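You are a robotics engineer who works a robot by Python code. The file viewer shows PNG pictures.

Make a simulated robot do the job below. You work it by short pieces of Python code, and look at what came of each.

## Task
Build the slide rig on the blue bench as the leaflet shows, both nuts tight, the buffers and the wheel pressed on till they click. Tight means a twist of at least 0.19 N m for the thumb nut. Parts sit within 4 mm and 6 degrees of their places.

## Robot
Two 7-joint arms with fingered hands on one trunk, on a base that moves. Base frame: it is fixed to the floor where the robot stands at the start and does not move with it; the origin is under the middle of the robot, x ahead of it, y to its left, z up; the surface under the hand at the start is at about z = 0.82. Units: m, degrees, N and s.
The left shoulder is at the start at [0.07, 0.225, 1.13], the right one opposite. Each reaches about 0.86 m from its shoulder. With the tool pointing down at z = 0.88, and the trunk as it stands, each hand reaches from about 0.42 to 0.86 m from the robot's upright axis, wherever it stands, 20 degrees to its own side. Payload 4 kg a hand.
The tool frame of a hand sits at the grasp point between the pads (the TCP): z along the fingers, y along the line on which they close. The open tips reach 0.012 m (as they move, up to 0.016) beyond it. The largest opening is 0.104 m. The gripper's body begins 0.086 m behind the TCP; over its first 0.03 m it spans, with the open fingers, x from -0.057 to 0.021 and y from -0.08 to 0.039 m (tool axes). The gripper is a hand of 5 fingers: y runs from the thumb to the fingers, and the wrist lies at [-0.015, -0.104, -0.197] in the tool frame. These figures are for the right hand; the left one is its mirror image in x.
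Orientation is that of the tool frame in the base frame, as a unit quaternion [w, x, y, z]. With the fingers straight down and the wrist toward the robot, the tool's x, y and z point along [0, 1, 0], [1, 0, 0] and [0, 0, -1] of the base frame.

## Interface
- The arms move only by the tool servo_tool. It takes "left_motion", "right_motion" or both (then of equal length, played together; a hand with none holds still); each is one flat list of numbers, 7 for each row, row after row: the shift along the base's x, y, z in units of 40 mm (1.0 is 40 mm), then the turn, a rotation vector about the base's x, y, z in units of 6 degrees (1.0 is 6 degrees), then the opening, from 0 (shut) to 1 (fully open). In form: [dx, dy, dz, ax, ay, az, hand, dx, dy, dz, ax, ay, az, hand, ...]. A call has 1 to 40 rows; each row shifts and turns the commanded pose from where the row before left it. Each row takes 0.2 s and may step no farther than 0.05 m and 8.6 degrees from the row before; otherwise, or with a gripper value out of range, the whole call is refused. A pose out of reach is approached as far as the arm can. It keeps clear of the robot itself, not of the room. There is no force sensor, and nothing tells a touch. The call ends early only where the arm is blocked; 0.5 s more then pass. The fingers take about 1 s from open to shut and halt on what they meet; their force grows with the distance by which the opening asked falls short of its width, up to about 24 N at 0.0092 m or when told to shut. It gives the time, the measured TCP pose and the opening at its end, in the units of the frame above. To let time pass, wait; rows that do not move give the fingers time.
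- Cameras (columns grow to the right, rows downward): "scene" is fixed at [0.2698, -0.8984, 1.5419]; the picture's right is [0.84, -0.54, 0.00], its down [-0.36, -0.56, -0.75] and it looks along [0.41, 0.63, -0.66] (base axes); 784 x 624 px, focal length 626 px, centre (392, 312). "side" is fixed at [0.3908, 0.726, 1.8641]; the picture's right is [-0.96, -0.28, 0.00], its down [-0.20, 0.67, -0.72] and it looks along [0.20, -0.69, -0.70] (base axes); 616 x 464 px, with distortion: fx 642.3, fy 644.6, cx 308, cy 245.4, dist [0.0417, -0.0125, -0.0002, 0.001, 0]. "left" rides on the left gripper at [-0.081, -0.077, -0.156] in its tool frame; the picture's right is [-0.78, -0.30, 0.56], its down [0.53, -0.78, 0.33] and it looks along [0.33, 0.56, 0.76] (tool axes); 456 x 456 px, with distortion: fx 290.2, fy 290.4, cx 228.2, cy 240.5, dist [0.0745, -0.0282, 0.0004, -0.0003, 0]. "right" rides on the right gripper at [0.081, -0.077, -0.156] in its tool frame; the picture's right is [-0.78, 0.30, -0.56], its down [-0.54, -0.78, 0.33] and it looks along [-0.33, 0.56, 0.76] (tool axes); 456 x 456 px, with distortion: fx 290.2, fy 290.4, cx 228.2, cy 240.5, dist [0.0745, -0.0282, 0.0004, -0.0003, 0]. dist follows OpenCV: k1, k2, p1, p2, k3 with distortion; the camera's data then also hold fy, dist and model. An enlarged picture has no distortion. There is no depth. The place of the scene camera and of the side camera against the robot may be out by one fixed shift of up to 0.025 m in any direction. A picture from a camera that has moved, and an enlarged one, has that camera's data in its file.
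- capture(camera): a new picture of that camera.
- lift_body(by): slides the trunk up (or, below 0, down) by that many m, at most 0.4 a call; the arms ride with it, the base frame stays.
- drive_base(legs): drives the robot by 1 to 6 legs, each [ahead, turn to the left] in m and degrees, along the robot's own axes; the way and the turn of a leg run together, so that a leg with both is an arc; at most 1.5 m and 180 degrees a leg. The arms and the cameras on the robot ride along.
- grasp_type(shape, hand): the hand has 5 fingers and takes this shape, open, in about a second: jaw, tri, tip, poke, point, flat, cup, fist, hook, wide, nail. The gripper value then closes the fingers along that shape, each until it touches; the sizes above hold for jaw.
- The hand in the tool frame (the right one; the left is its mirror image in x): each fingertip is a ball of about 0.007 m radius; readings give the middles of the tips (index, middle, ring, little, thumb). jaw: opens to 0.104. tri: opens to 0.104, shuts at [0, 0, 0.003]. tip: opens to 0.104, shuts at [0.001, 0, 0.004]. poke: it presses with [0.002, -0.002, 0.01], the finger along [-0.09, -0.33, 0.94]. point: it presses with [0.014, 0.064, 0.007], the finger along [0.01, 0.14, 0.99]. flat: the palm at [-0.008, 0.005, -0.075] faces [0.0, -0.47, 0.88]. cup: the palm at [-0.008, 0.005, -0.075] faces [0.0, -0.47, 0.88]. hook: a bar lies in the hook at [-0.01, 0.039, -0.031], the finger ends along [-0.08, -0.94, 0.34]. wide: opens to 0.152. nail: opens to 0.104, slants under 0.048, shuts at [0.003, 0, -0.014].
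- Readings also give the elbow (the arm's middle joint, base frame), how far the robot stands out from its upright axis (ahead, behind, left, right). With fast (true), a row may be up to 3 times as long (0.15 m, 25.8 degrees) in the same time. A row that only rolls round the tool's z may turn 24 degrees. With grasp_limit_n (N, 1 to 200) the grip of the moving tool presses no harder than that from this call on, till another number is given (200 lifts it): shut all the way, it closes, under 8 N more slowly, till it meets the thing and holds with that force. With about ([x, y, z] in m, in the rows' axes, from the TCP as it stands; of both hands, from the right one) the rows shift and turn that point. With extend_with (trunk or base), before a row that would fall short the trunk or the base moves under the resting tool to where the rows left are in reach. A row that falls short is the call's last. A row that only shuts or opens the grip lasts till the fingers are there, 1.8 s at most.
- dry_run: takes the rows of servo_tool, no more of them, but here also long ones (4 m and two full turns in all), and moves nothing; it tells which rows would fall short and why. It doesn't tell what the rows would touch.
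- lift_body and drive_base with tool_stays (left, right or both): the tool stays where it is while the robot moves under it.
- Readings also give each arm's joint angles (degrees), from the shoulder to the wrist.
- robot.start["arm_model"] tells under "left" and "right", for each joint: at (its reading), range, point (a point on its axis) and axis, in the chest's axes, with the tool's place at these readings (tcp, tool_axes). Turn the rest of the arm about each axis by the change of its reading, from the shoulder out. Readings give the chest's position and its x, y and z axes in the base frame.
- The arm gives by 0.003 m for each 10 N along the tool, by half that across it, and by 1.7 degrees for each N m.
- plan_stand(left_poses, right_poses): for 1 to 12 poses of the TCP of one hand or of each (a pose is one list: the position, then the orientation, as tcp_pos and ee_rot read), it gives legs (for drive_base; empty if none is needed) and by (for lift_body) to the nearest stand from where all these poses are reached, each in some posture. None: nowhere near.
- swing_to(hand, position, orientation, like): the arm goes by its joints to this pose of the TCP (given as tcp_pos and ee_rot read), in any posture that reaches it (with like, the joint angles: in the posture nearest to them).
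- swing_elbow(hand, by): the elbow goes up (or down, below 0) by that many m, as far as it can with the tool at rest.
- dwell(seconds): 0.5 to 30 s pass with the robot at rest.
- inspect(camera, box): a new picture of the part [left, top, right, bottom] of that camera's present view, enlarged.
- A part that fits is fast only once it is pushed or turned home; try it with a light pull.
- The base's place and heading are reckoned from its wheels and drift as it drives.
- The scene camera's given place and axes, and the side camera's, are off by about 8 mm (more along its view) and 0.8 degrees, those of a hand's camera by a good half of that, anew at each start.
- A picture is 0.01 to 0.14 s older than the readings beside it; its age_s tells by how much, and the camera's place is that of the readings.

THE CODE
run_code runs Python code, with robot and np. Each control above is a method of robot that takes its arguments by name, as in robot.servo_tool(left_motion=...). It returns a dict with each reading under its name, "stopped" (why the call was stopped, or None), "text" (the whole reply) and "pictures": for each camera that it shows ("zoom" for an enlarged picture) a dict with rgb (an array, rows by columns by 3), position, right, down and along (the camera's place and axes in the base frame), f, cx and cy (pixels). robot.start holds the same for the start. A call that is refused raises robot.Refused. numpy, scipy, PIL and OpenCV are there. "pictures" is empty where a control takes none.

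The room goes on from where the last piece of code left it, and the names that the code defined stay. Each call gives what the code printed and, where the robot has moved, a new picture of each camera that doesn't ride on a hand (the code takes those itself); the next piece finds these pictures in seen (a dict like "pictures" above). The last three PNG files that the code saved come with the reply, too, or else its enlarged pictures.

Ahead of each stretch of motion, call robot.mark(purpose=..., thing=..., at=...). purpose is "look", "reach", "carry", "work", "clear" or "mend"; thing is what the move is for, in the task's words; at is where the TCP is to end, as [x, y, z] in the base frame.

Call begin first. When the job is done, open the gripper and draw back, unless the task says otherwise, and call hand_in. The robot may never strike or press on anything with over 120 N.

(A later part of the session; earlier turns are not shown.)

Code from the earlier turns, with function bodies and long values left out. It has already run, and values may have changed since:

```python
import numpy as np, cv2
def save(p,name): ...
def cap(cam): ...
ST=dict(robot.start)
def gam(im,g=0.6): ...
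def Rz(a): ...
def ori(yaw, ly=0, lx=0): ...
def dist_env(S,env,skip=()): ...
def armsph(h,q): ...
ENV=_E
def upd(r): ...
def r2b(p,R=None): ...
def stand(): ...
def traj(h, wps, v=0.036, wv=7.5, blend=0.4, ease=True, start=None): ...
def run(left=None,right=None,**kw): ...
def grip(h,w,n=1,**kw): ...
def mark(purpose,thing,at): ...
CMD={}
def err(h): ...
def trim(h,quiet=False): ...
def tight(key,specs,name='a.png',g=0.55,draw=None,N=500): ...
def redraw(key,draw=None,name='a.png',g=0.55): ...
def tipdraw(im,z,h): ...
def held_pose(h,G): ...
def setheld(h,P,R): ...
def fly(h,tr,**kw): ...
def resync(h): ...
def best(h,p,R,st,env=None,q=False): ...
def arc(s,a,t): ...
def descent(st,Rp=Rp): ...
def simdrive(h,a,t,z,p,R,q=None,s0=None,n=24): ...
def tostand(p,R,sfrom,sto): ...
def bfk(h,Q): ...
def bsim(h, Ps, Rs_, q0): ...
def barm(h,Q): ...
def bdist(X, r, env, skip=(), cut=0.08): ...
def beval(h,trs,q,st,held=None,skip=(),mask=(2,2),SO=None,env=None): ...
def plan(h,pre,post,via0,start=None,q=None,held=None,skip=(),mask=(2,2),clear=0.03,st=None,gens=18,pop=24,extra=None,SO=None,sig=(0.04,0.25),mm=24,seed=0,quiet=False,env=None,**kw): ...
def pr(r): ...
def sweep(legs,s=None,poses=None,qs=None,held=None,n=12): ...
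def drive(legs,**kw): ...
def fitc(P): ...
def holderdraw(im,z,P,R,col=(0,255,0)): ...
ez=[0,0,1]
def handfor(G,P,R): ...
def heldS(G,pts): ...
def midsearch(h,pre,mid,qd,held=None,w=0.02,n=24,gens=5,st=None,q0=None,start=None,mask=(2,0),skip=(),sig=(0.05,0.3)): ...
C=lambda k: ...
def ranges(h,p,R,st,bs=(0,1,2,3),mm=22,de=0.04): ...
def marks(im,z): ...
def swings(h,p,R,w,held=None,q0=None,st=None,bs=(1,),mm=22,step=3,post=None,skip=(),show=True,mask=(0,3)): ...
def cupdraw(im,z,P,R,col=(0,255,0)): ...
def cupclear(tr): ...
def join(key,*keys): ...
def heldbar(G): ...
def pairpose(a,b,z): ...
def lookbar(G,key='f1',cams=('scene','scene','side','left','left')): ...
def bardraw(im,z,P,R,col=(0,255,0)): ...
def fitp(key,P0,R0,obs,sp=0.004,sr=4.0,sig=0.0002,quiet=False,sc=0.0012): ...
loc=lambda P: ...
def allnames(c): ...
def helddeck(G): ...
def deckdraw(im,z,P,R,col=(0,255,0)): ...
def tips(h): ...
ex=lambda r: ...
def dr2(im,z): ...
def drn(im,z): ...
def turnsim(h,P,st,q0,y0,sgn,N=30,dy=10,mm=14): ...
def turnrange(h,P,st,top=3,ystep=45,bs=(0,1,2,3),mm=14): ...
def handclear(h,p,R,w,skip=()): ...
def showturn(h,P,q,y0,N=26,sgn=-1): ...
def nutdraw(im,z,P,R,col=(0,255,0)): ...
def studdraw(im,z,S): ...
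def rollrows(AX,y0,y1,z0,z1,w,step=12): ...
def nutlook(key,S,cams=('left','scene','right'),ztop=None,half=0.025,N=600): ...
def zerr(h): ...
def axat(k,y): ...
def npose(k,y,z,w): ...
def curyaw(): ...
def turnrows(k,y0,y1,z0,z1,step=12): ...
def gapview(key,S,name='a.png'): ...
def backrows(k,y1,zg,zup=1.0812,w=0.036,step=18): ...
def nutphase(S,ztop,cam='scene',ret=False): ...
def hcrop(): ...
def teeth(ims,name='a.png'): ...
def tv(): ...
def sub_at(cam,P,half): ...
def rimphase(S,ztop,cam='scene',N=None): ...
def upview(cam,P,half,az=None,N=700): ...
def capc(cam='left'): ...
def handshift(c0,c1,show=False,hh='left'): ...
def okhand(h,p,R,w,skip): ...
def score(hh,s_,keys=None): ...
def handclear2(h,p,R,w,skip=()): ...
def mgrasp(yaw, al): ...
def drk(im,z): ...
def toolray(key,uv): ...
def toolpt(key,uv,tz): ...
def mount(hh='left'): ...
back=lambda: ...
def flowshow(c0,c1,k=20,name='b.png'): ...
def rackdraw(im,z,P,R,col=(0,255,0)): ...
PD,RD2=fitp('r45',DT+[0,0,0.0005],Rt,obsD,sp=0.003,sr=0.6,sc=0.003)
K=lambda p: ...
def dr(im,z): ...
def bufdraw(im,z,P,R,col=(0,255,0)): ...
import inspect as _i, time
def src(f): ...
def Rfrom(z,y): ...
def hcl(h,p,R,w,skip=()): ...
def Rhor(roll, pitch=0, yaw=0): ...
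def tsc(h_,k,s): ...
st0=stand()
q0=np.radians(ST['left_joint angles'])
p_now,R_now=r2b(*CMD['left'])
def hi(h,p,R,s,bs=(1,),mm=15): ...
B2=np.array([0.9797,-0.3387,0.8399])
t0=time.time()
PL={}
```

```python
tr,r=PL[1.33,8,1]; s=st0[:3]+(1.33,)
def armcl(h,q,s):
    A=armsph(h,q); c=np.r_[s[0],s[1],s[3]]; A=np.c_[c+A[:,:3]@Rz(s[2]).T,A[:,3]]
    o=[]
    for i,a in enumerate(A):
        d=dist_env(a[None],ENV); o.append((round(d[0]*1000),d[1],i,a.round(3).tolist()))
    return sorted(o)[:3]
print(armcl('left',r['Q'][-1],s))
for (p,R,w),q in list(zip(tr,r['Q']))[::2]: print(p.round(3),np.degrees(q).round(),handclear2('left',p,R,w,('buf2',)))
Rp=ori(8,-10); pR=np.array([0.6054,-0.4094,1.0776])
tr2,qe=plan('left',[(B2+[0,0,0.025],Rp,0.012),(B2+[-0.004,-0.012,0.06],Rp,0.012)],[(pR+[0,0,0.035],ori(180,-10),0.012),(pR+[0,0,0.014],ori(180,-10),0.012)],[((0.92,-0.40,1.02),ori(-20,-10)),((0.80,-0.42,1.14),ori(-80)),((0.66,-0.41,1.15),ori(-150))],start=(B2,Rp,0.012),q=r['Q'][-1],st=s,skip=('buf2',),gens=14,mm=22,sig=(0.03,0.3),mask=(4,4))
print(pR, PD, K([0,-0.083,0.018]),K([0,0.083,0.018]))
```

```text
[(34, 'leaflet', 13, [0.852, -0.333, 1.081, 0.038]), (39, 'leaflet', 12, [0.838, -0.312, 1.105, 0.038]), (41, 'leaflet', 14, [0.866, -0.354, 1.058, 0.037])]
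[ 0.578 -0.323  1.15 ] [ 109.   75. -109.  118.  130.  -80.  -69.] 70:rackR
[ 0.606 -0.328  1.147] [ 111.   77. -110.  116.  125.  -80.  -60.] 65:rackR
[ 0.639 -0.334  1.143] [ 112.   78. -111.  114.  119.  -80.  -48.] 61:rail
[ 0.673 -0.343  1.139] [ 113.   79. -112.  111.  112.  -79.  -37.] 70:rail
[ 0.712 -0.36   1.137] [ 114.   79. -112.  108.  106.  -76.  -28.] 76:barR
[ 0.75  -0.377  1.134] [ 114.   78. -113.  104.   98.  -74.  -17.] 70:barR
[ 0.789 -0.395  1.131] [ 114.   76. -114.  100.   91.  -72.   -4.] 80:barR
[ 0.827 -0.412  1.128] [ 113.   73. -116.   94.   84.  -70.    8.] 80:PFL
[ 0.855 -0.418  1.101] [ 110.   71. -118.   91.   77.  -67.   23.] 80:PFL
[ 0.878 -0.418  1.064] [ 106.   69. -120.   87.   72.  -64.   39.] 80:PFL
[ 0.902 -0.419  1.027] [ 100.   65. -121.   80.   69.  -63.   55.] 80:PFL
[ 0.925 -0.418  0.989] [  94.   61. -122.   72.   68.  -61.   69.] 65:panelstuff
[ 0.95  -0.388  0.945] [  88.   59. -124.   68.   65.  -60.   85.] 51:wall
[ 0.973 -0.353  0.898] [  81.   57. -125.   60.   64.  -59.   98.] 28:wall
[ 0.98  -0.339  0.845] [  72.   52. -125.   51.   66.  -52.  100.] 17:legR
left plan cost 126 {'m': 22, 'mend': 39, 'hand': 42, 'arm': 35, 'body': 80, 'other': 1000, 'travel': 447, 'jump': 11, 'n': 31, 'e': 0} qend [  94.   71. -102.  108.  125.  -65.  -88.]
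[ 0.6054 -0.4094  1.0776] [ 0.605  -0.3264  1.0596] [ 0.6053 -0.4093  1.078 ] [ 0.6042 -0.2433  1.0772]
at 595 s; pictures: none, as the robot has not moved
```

```python
mark('reach','buffer',B2)
upd(robot.lift_body(by=0.054)); resync('left'); resync('right'); st=stand(); print(st)
h='left'; Rp=ori(8,-10)
tr,qe=plan(h,[],[(B2+[-0.004,-0.012,0.06],Rp,0.03)],[((0.673,-0.343,1.139),ori(-140)),((0.827,-0.412,1.128),ori(-80)),((0.925,-0.418,0.989),ori(-25,-10))],skip=('buf2',),gens=20,mm=22,sig=(0.02,0.25),mask=(2,0),extra=lambda r:0)
r=plan.last
r2=beval(h,[traj(h,[(B2+[0,0,0.025],Rp,0.03),(B2,Rp,0.03)],start=(B2+[-0.004,-0.012,0.06],Rp,0.03))],qe,st,None,('buf2',),(0,4))[0]; pr(r2)
if r['arm']>0.028 and r['hand']>0.02 and r['m']>18:
    fly(h,tr,skip=('buf2',)); print(ST['left_joint angles']); print(armcl(h,np.radians(ST['left_joint angles']),stand()))
    tight('k',[('left',B2-[0,0,0.008],0.03),('scene',B2+[0,0,0.03],0.06)],'a.png',draw=lambda im,z:(bufdraw(im,z,B2,np.eye(3)),tipdraw(im,z,h)),N=700)
    save(gam(cap('left')['rgb'],0.6),'b.png')
```

```text
(np.float64(0.2126628706091632), np.float64(-0.0921331893074965), np.float64(-69.80340658604587), np.float64(1.3307999999999998))
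left plan cost 90 {'m': 22, 'mend': 22, 'hand': 26, 'arm': 57, 'body': 80, 'other': 1000, 'travel': 394, 'jump': 8, 'n': 28, 'e': 0} qend [  80.   57. -125.   60.   64.  -59.   99.]
{'m': 22, 'mend': 23, 'hand': 26, 'arm': 34, 'body': 80, 'other': 1000, 'travel': 38, 'jump': 4, 'n': 5, 'e': 0} [  71.   51. -124.   49.   66.  -52.  100.]
left t=602.1 tcp [ 0.9766 -0.3514  0.9002] err mm [ 0.9 -0.7  0.3] deg [ 0.14  0.08 -0.22] w 0.0294 q [77.6, 57.4, -119.5, 59.4, 61.6, -60.7, 98.0] el [ 0.764 -0.164  1.283]
left reading-cmd [ 0.7 -1.4  0. ] [ 0.14  0.08 -0.22]
[77.6, 57.4, -119.5, 59.4, 61.6, -60.7, 98.0]
[(56, 'leaflet', 13, [0.853, -0.339, 1.135, 0.038]), (61, 'leaflet', 12, [0.84, -0.314, 1.156, 0.038]), (62, 'leaflet', 14, [0.865, -0.364, 1.115, 0.037])]
at 602 s; pictures: scene, side, a.png, b.png
```

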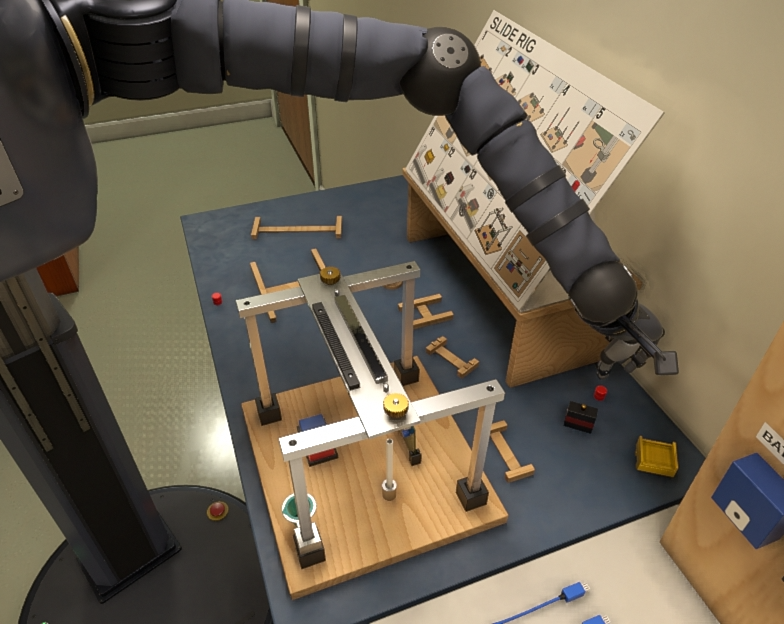

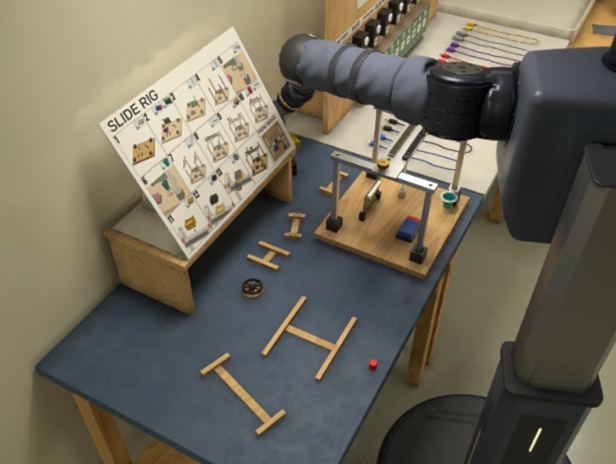

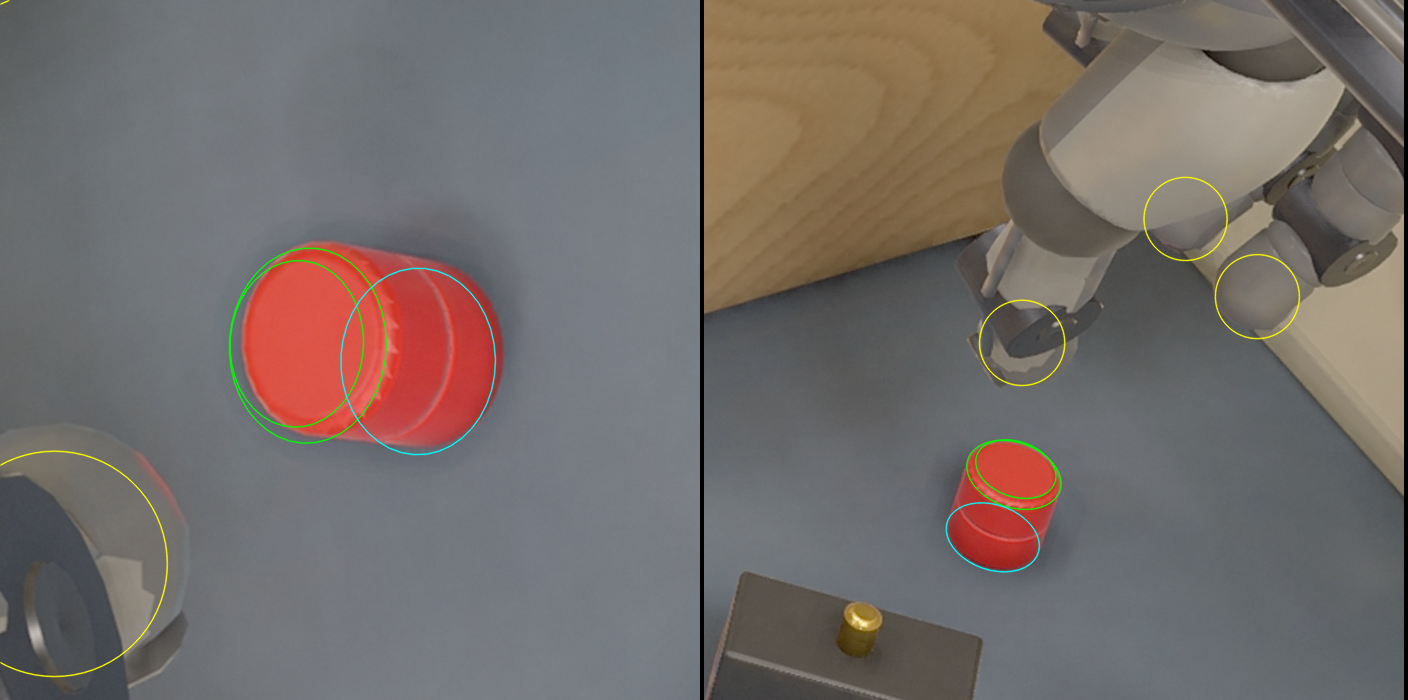

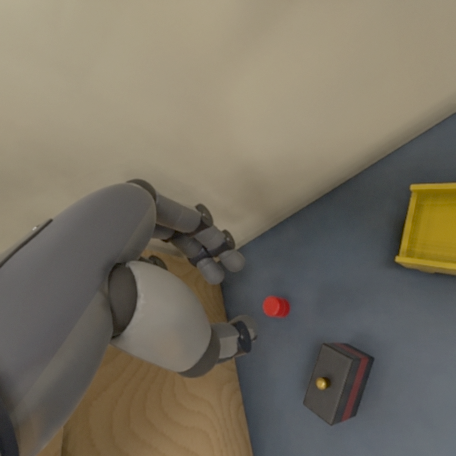

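```python
Pb,_=fitp('k',B2,np.eye(3),[('p',(0,0,0),(311,343),(1016,467))],sp=0.004,sr=0.01)
tight('mo',[('left',np.array([0.919,-0.375,0.845]),0.036),('scene',np.array([0.919,-0.375,0.845]),0.036)],'a.png',N=800)
tight('ca',[('left',np.array([0.975,-0.471,0.84]),0.042),('scene',np.array([0.975,-0.471,0.84]),0.042)],'b.png',N=800)
tight('dk',[('scene',K([0,-0.085,0.005]),0.04),('side',K([0,0.0,0.005]),0.14)],'c.png',draw=lambda im,z:deckdraw(im,z,PD,RD2),N=800)
```

```text
fit [ 0.9793 -0.3391  0.8408] d mm [-0.4 -0.4  0.9] deg [ 0.  0. -0.] sd [1.5 1.4 2.1] [0. 0. 0.] cams [0.2 1.1 0.8 0.  0.  0. ] 
  res [-0.  0. -0.  0. -0.  0.]
at 602 s; pictures: a.png, b.png, c.png
```

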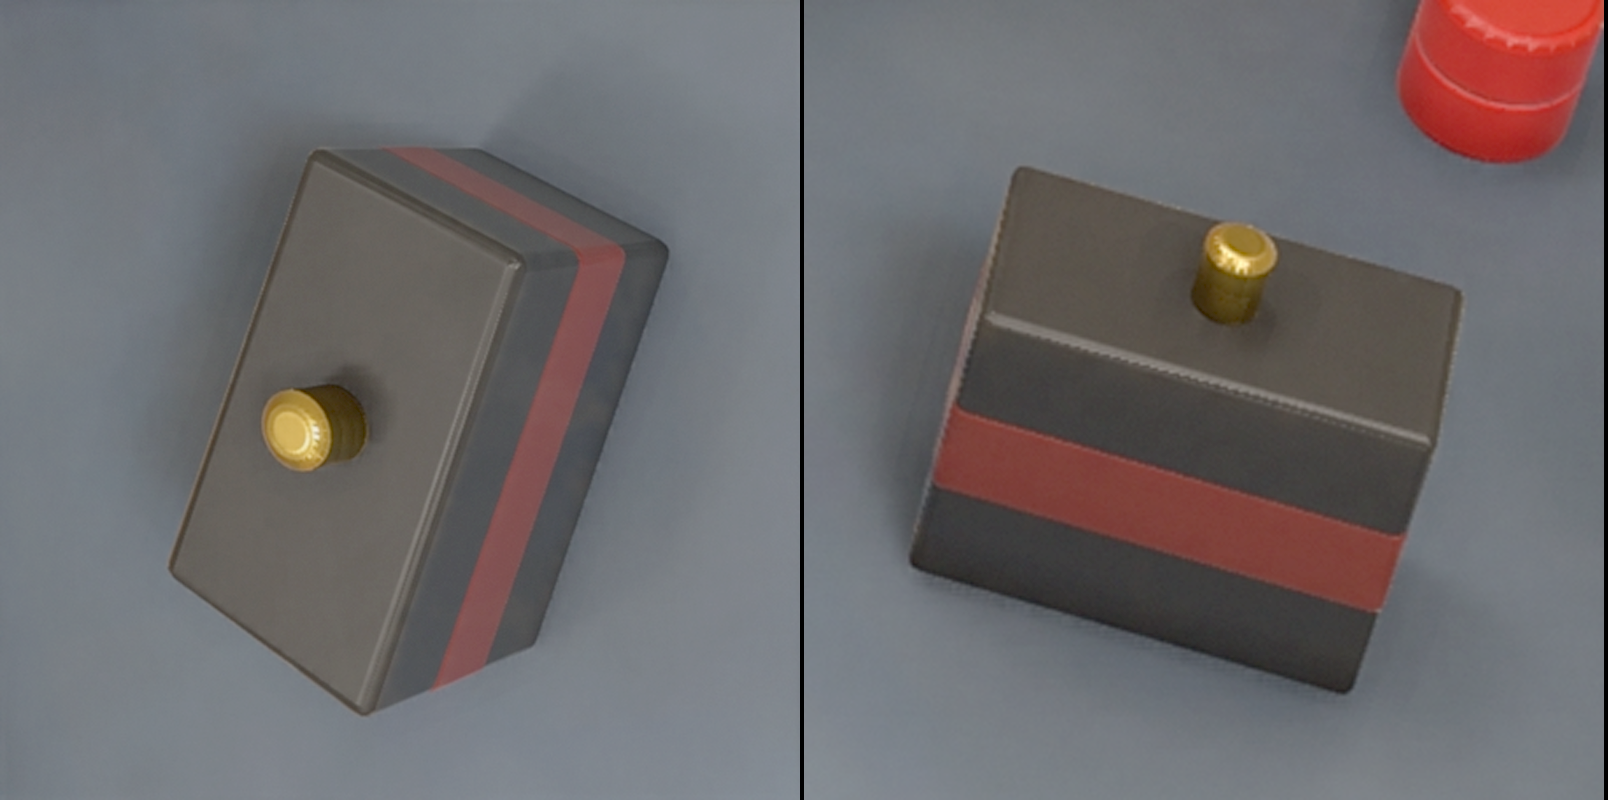

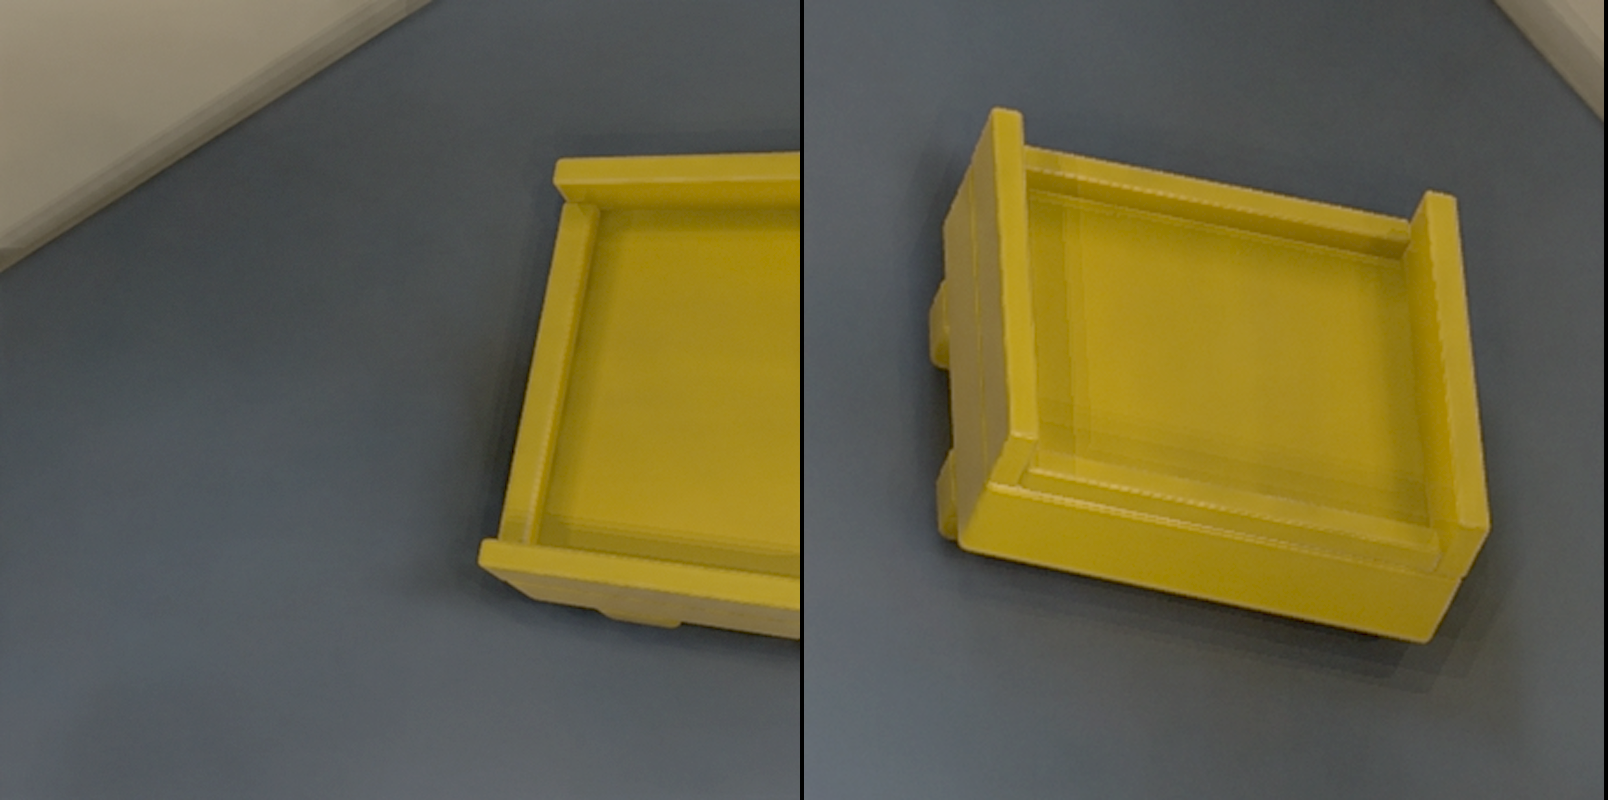

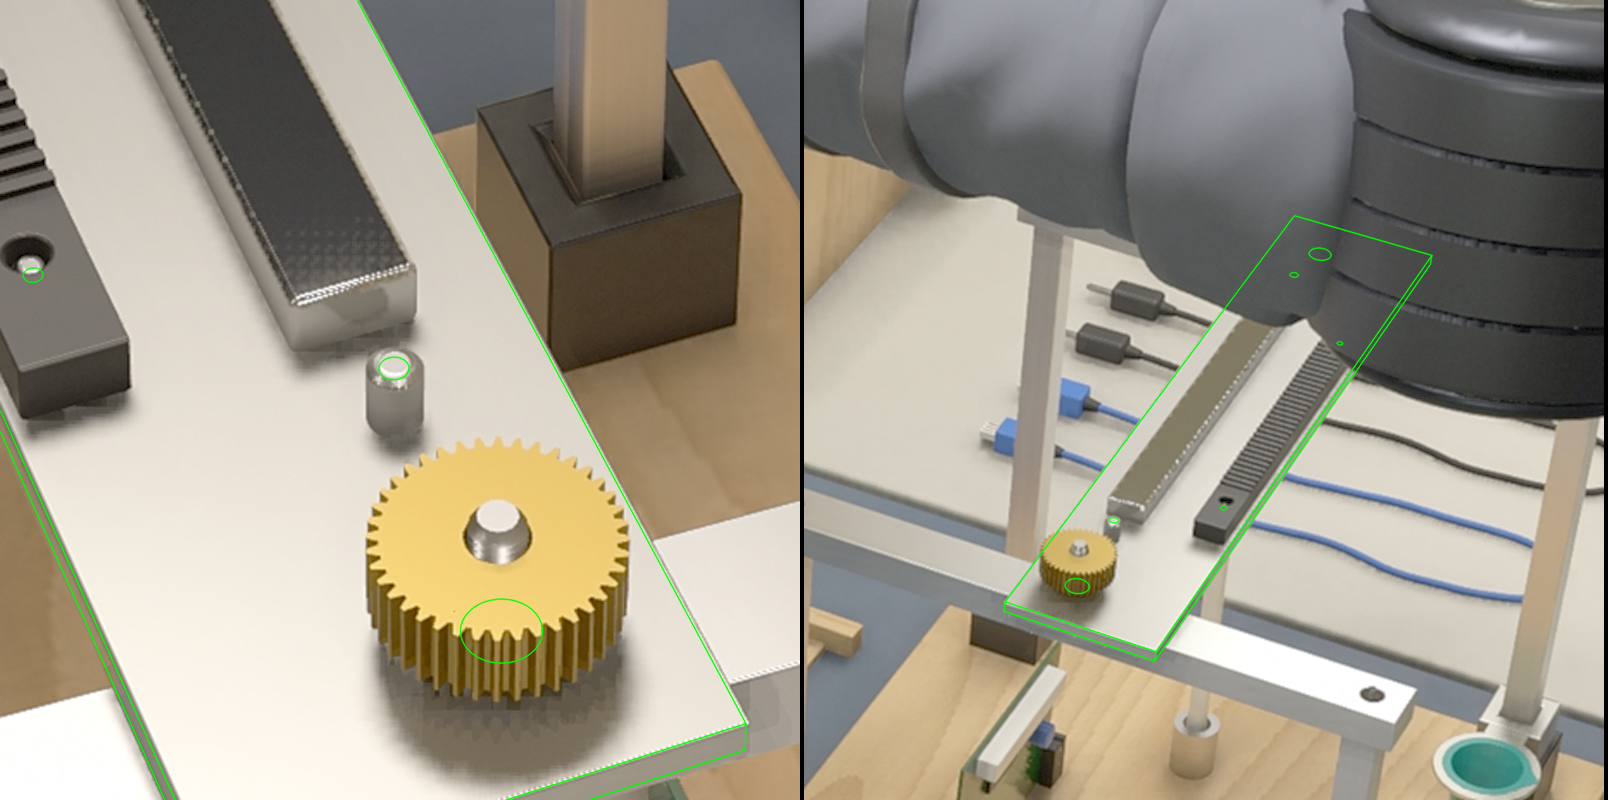

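```python
cb=np.array([0.9795,-0.3390,0.8365])   # buffer axis at ball height
pg=cb-Rp@np.array([0.001,0.0015,0.0036]); print(pg)
tr=traj(h,[(pg+[0,-0.002,0.025],Rp,0.03),(pg,Rp,0.03,0.012)]); pr(beval(h,[tr],np.radians(ST['left_joint angles']),stand(),None,('buf2',),(0,0))[0])
run(left=tr); trim(h)
tight('k',[('left',B2-[0,0,0.005],0.03),('scene',B2,0.035)],'a.png',draw=lambda im,z:(bufdraw(im,z,B2+[0,0,0.001],np.eye(3)),tipdraw(im,z,h)),N=700)
print(armcl(h,np.radians(ST['left_joint angles']),stand()))
```

```text
[ 0.9782 -0.3408  0.8399]
{'m': 27, 'mend': 27, 'hand': 6, 'arm': 35, 'body': 80, 'other': 1000, 'travel': 36, 'jump': 3, 'n': 6, 'e': 0} [  69.   52. -120.   50.   64.  -53.   99.]
left t=603.8 tcp [ 0.9782 -0.3417  0.8403] err mm [-0.  -0.9  0.4] deg [ 0.2   0.19 -0.37] w 0.0294 q [67.8, 52.1, -117.8, 49.0, 63.0, -53.5, 98.4] el [ 0.75  -0.18   1.242]
left reading-cmd [ 0.3 -0.9  0.2] [ 0.21  0.19 -0.37]
[(34, 'leaflet', 13, [0.852, -0.334, 1.08, 0.038]), (38, 'leaflet', 12, [0.838, -0.312, 1.103, 0.038]), (43, 'leaflet', 14, [0.866, -0.355, 1.057, 0.037])]
at 604 s; pictures: scene, side, a.png
```

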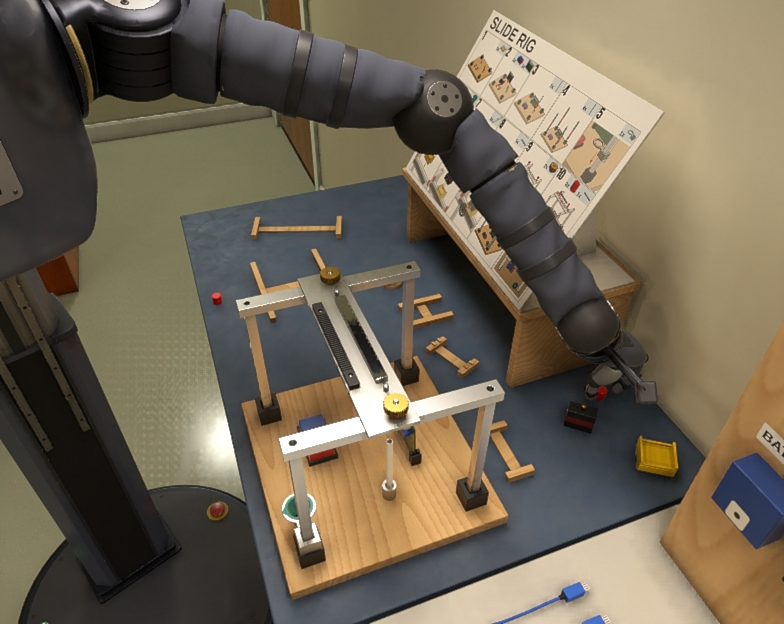

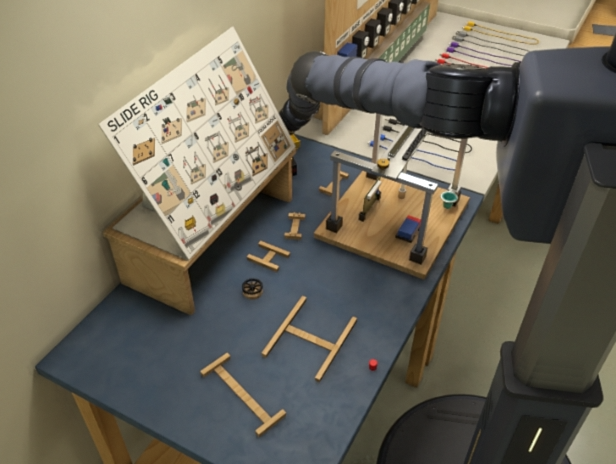

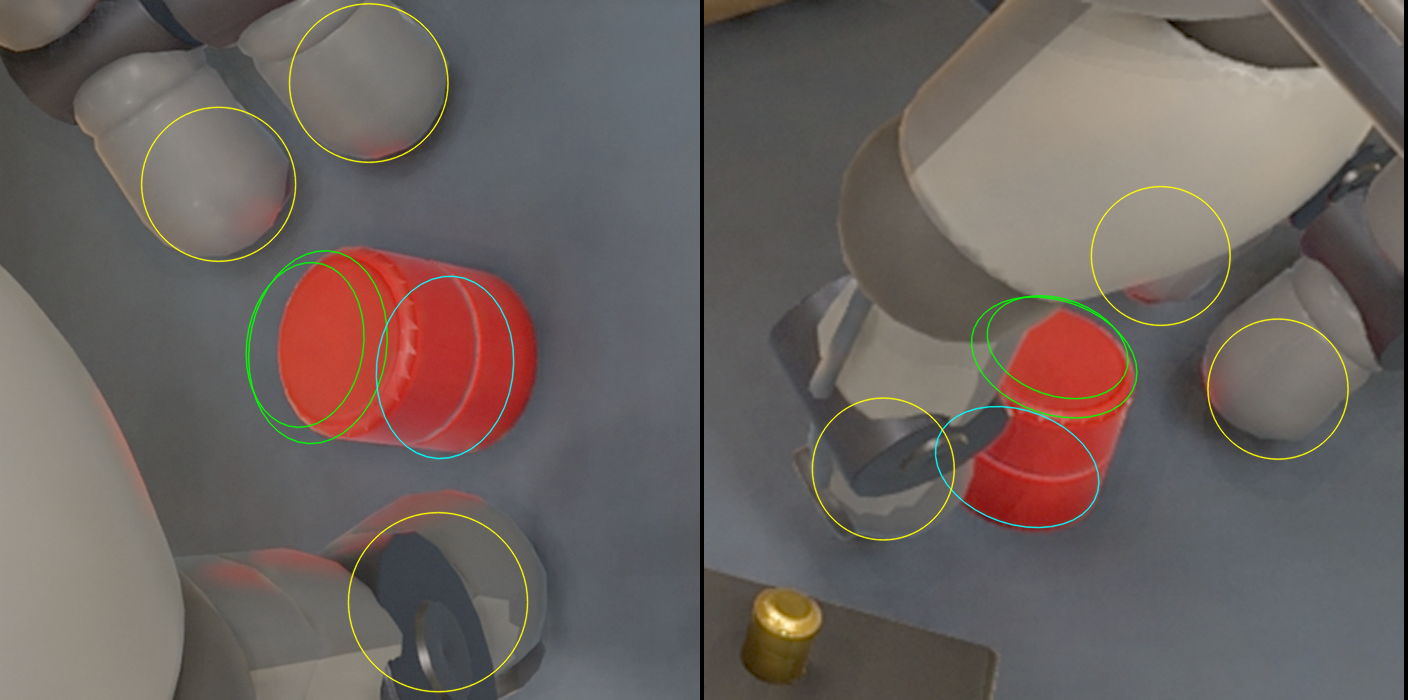

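```python
p_,R_=r2b(*CMD[h])
for tz in (-0.002,-0.001,0,0.001): print(tz,(toolpt('k',(338,347),tz)*1000).round(1))
print('expected',(R_.T@(B2+[0,0,0.001]-p_)*1000).round(1), ST['left_fingertips'])
err(h)
```

```text
-0.002 [ 0.1 -1.7 -2. ]
-0.001 [ 0.7 -1.2 -1. ]
0 [ 1.2 -0.7  0. ]
0.001 [ 1.7 -0.2  1. ]
expected [ 2.3  1.7 -0.5] [[-0.0092, 0.0222, 0.0038], [0.0084, 0.022, 0.004], [0.025, -0.0073, -0.055], [0.0372, -0.0082, -0.0623], [0.0002, -0.0222, 0.0025]]
left reading-cmd (bench axes) [[-0.1, -0.6, 0.3], [-0.4, -0.8, 0.6], [1.1, -0.4, -0.4]] mean [ 0.2 -0.6  0.2]
at 604 s; pictures: none, as the robot has not moved
```

```python
p1=p_+R_@np.array([0.0,-0.0022,0.0003])
run(left=[(p1,R_,0.021)]); grip(h,0.0,grasp_limit_n=7); print(ST['left_grip_width'],ST['left_fingertips'])
tight('k',[('left',B2-[0,0,0.005],0.03),('scene',B2,0.035)],'a.png',draw=lambda im,z:(bufdraw(im,z,B2+[0,0,0.001],np.eye(3)),tipdraw(im,z,h)),N=700)
```

```text
left t=604.4 tcp [ 0.9763 -0.3408  0.84  ] err mm [0.1 0.5 0.3] deg [ 0.14  0.13 -0.25] w 0.0242 q [67.9, 52.2, -117.9, 49.8, 62.6, -53.8, 99.0] el [ 0.749 -0.178  1.242]
left t=605.5 tcp [ 0.9763 -0.3409  0.84  ] err mm [0.1 0.4 0.3] deg [ 0.14  0.13 -0.25] w 0.0085 q [67.9, 52.3, -117.9, 49.8, 62.6, -53.8, 99.1] el [ 0.749 -0.178  1.242]
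0.0085 [[-0.0089, 0.0101, 0.0042], [0.0087, 0.0115, 0.0041], [0.0253, -0.0073, -0.0564], [0.0363, -0.0079, -0.063], [-0.0005, -0.0134, 0.0033]]
at 605 s; pictures: scene, side, a.png
```

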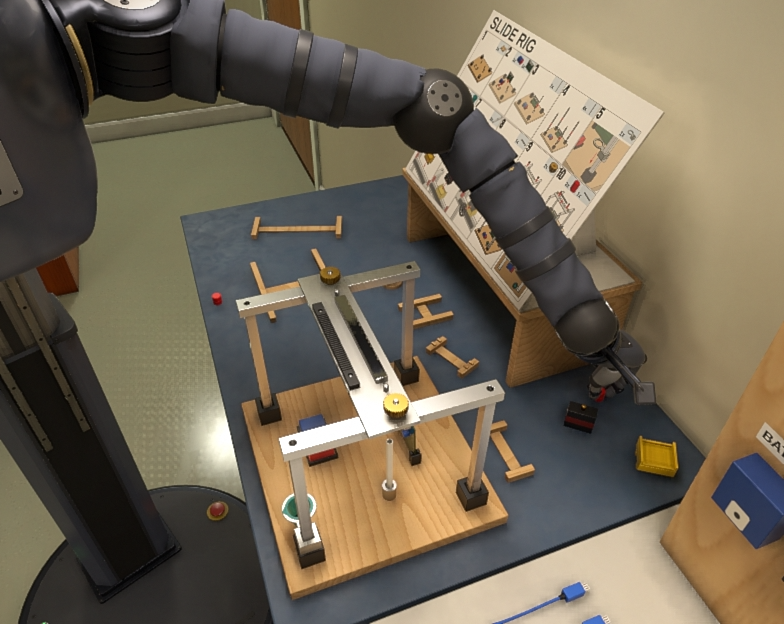

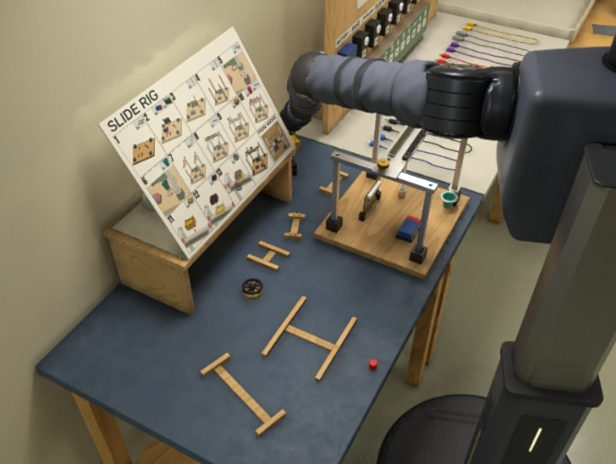

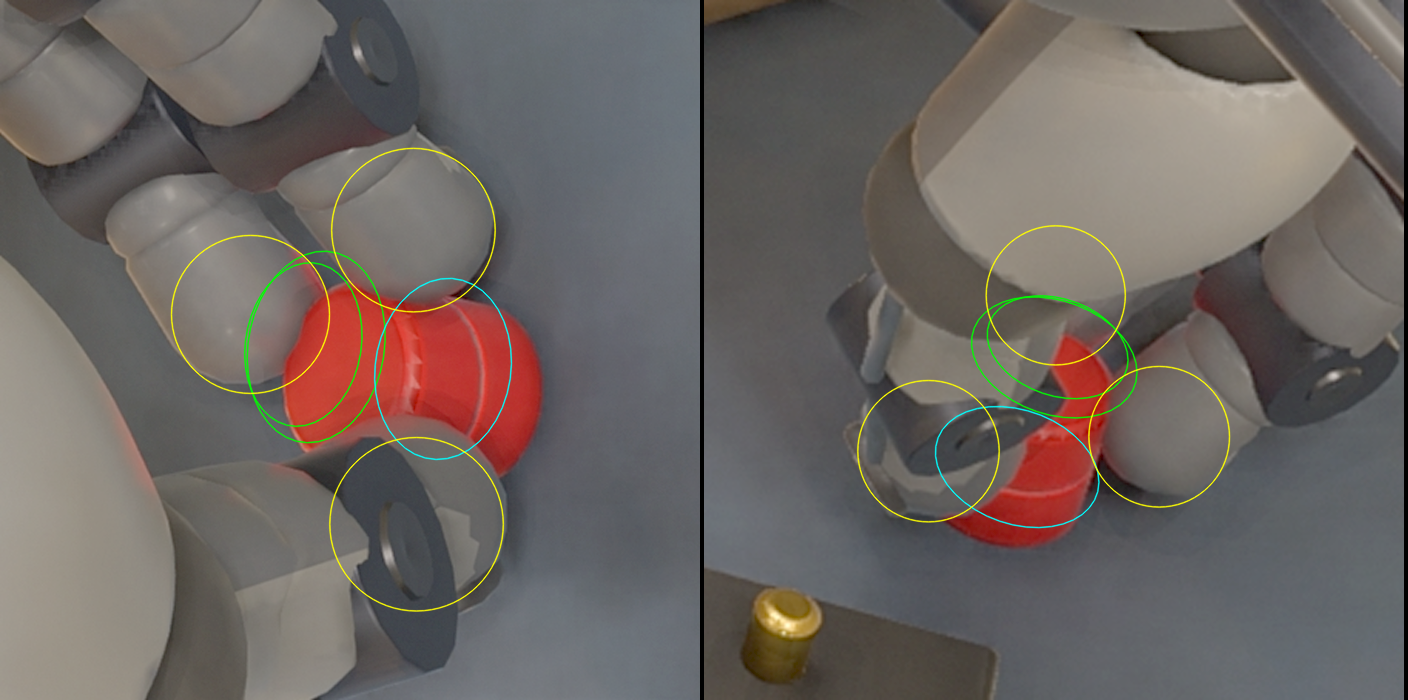

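```python
tight('k',[('left',B2-[0.002,0.001,0.005],0.022),('scene',B2-[0.002,0.001,0.005],0.024)],'a.png',N=800)
save(upview('scene',B2-[0.002,0.001,0.005],0.025,N=750),'b.png')
print(np.array([r2b(t) for t in tips(h)[[0,1,4]]]).round(4))
```

```text
elev 45.3 px/mm 15.0
[[ 0.9874 -0.3475  0.8338]
 [ 0.9865 -0.3302  0.837 ]
 [ 0.9631 -0.3426  0.8362]]
at 605 s; pictures: a.png, b.png
```

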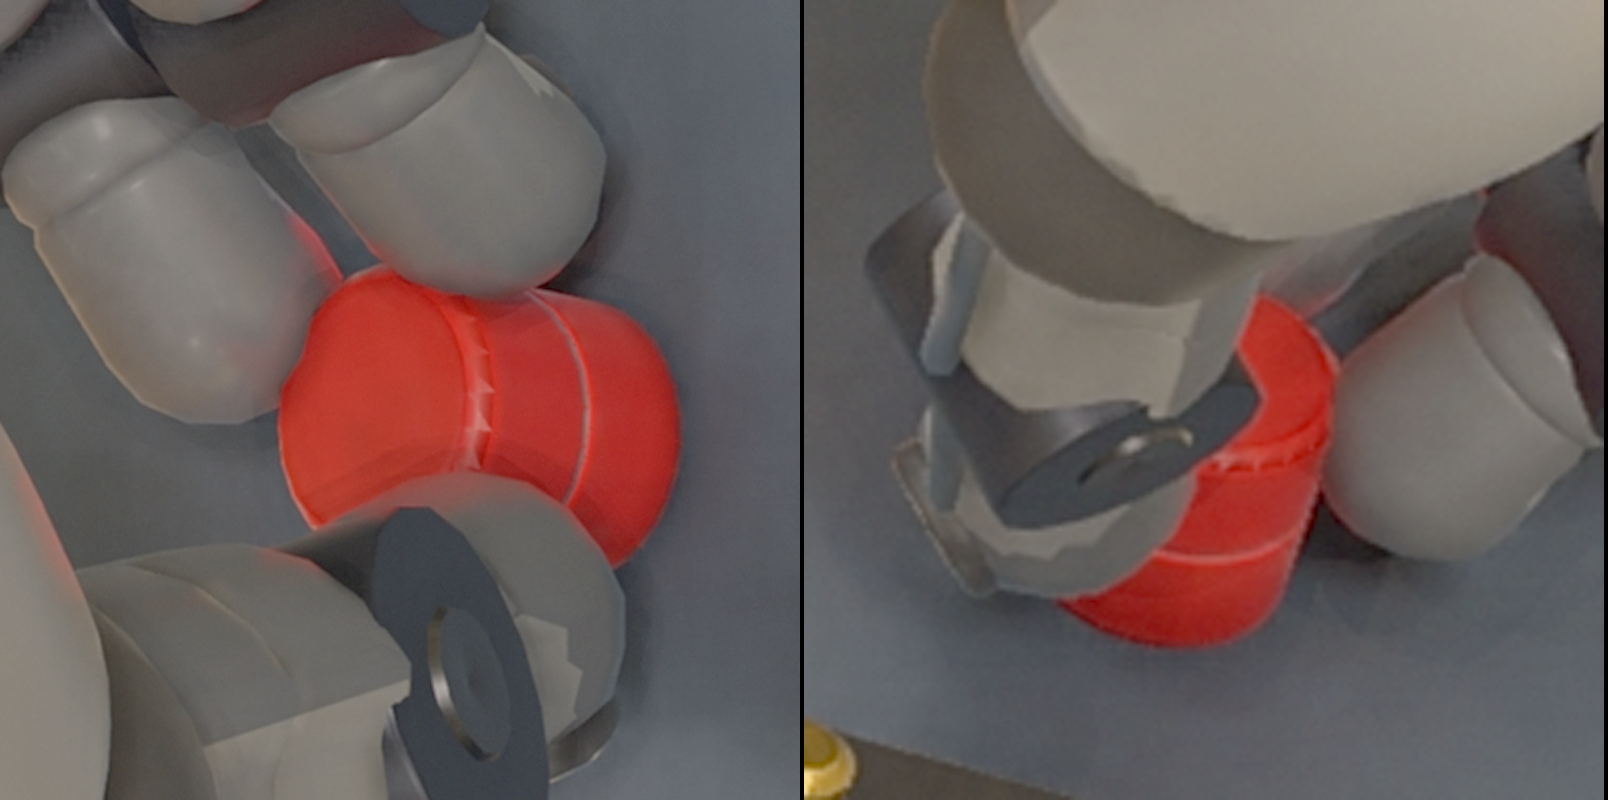

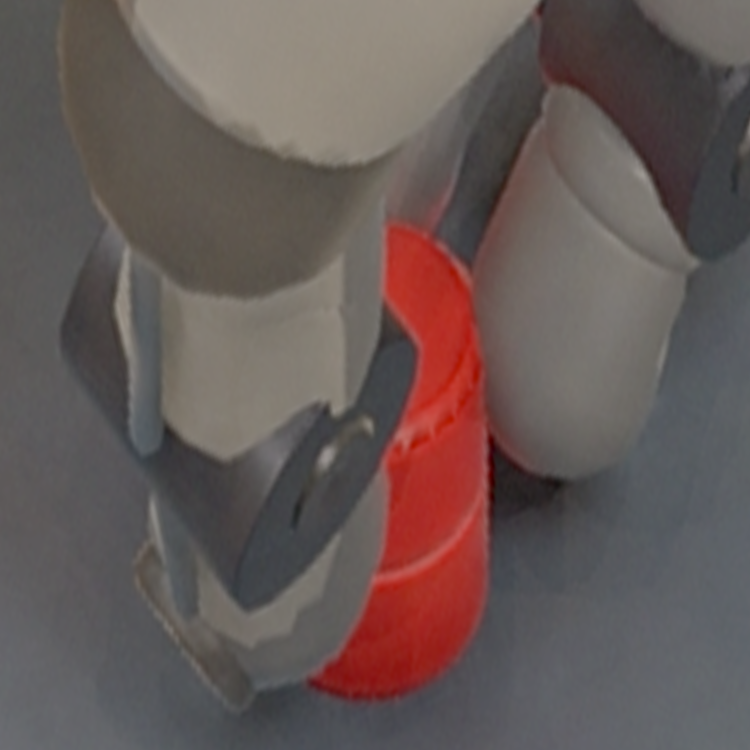

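```python
Pb,Rb_=fitp('k',B2+[-0.002,-0.001,0.001],np.eye(3),[('c',(0,0,0),(0,0,1),0.0067,(463,400),(440,303),(1315,390),(1280,441),(1275,312)),('c',(0,0,-0.009),(0,0,1),0.008,(586,420),(560,312),(570,495),(1200,556),(1280,540)),('y',(0,0,0),(0,0,1),0.008,(1312,515),(1297,565),(565,292))],sp=0.003,sr=3)
redraw('k',lambda im,z:bufdraw(im,z,Pb,Rb_))
G=setheld(h,Pb-fitp.cam[:3],Rb_); print('top in tool',(-G[1].T@G[0]*1000).round(1),'axis in tool',(G[1].T@ez).round(3))
```

```text
fit [ 0.9779 -0.3385  0.8373] d mm [ 0.2  1.2 -3.6] deg [-0.8 -0.7  0. ] sd [1.3 1.1 1.7] [1.1 1.2 3. ] cams [0.1 0.3 0.8 0.  0.  0. ] 
  res [ 0.   0.3 -0.4  0.2 -0.2 -0.2  0.  -0.  -0.4 -0.2  0.3  0.3 -0.2]
top in tool [1.7 2.  3.6] axis in tool [ 0.19  -0.01  -0.982]
at 605 s; pictures: a.png
```

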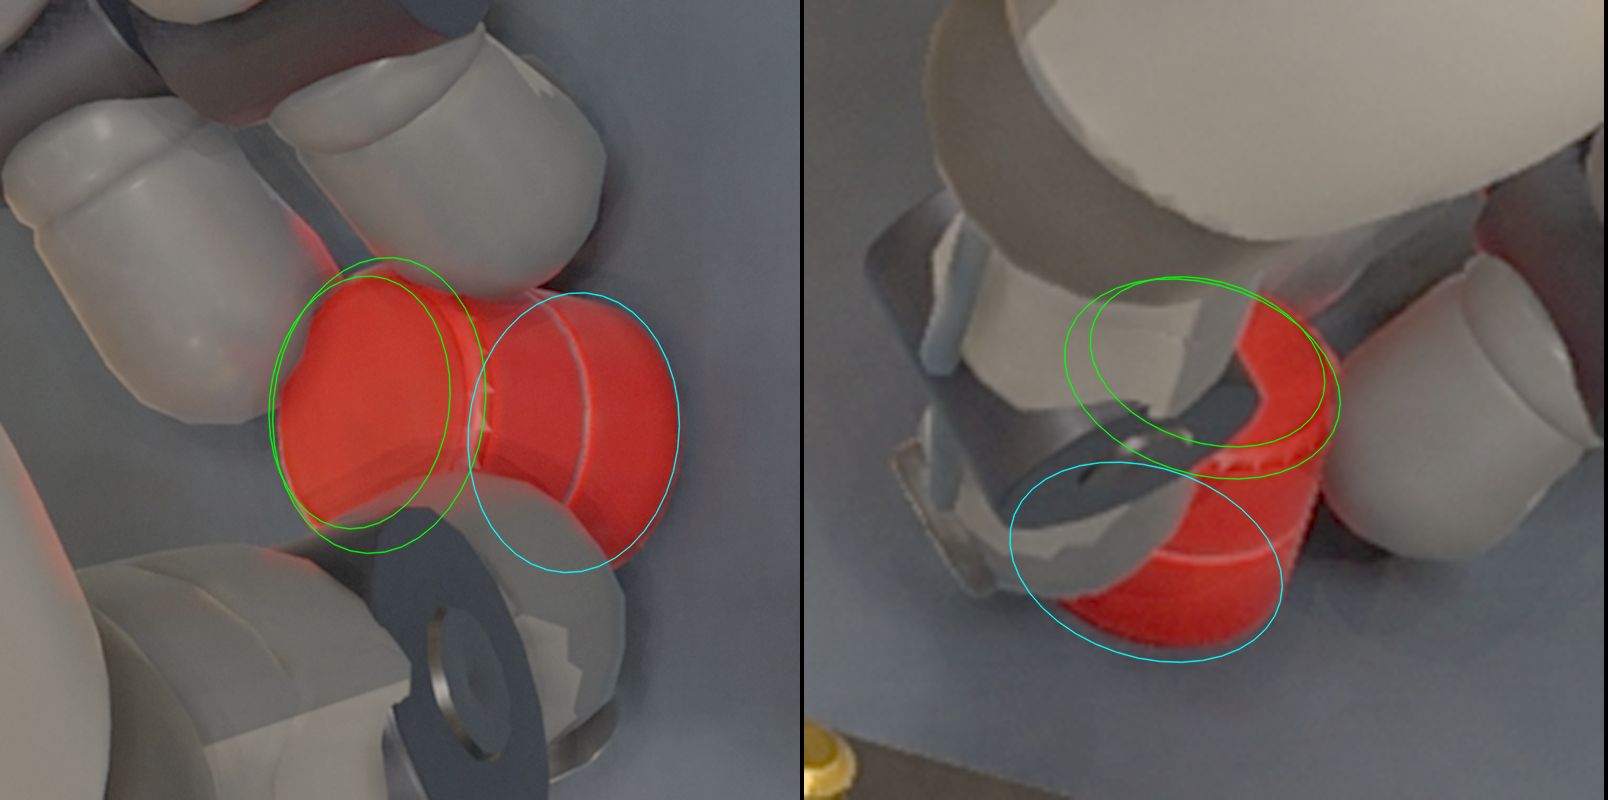

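```python
Pb=np.array([0.9772,-0.3404,0.840]); G=setheld(h,Pb,np.eye(3)); print((-G[1].T@G[0]*1000).round(1))
HB=heldS(G,[(0,0,-0.005,0.009),(0,0,-0.011,0.009)])
p_,R_=r2b(*CMD[h]); Rt=Rz(172)@R_; top=K([0,-0.083,0.017]); ptg=top+Rz(172)@G[0]
mark('carry','buffer',ptg)
tr,qe=plan(h,[(p_+[0,0,0.02],R_,0.0,0.012),(p_+[-0.004,-0.012,0.06],R_,0.0)],[(ptg+[0,0,0.04],Rt,0.0),(ptg+[0,0,0.016],Rt,0.0,0.015)],[((0.92,-0.41,1.0),ori(-20,-10)),((0.81,-0.42,1.14),ori(-80)),((0.67,-0.41,1.15),ori(-150))],held=HB,skip=('buf2',),gens=20,mm=22,sig=(0.025,0.25),mask=(4,3))
r=plan.last
if r['arm']>0.028 and r['hand']>0.02 and r['m']>18:
    fly(h,tr,held=HB,skip=('buf2',),mask=(4,3)); ENV.pop('buf2'); print(ST['left_fingertips'])
    Ph,Rh=held_pose(h,G)
    dr=lambda im,z:(bufdraw(im,z,Ph,Rh),deckdraw(im,z,PD,RD2,(255,0,255)))
    tight('k',[('left',top+[0,0,0.002],0.028),('scene',top+[0,0,0.002],0.028),('side',top+[0,0,0.002],0.028)],'a.png',draw=dr,N=660)
```

```text
[ 0.8  1.2 -0.2]
left plan cost 127 {'m': 29, 'mend': 41, 'hand': 31, 'arm': 36, 'body': 80, 'other': 1000, 'travel': 433, 'jump': 10, 'n': 33, 'e': 0} qend [ 87.  72. -94. 108. 123. -67. -86.]
left t=612.4 tcp [ 0.6057 -0.408   1.093 ] err mm [-0.8  0.6  0.3] deg [0.03 0.13 0.15] w 0.0066 q [87.7, 72.0, -94.5, 108.5, 122.8, -67.3, -86.0] el [ 0.781 -0.091  1.323]
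left reading-cmd [-0.6  0.9  0.3] [0.03 0.13 0.15]
[[-0.0089, 0.0101, 0.0042], [0.0095, 0.0106, 0.0045], [0.0248, -0.0037, -0.0665], [0.0364, -0.006, -0.0703], [-0.0002, -0.011, 0.0029]]
at 612 s; pictures: scene, side, a.png
```

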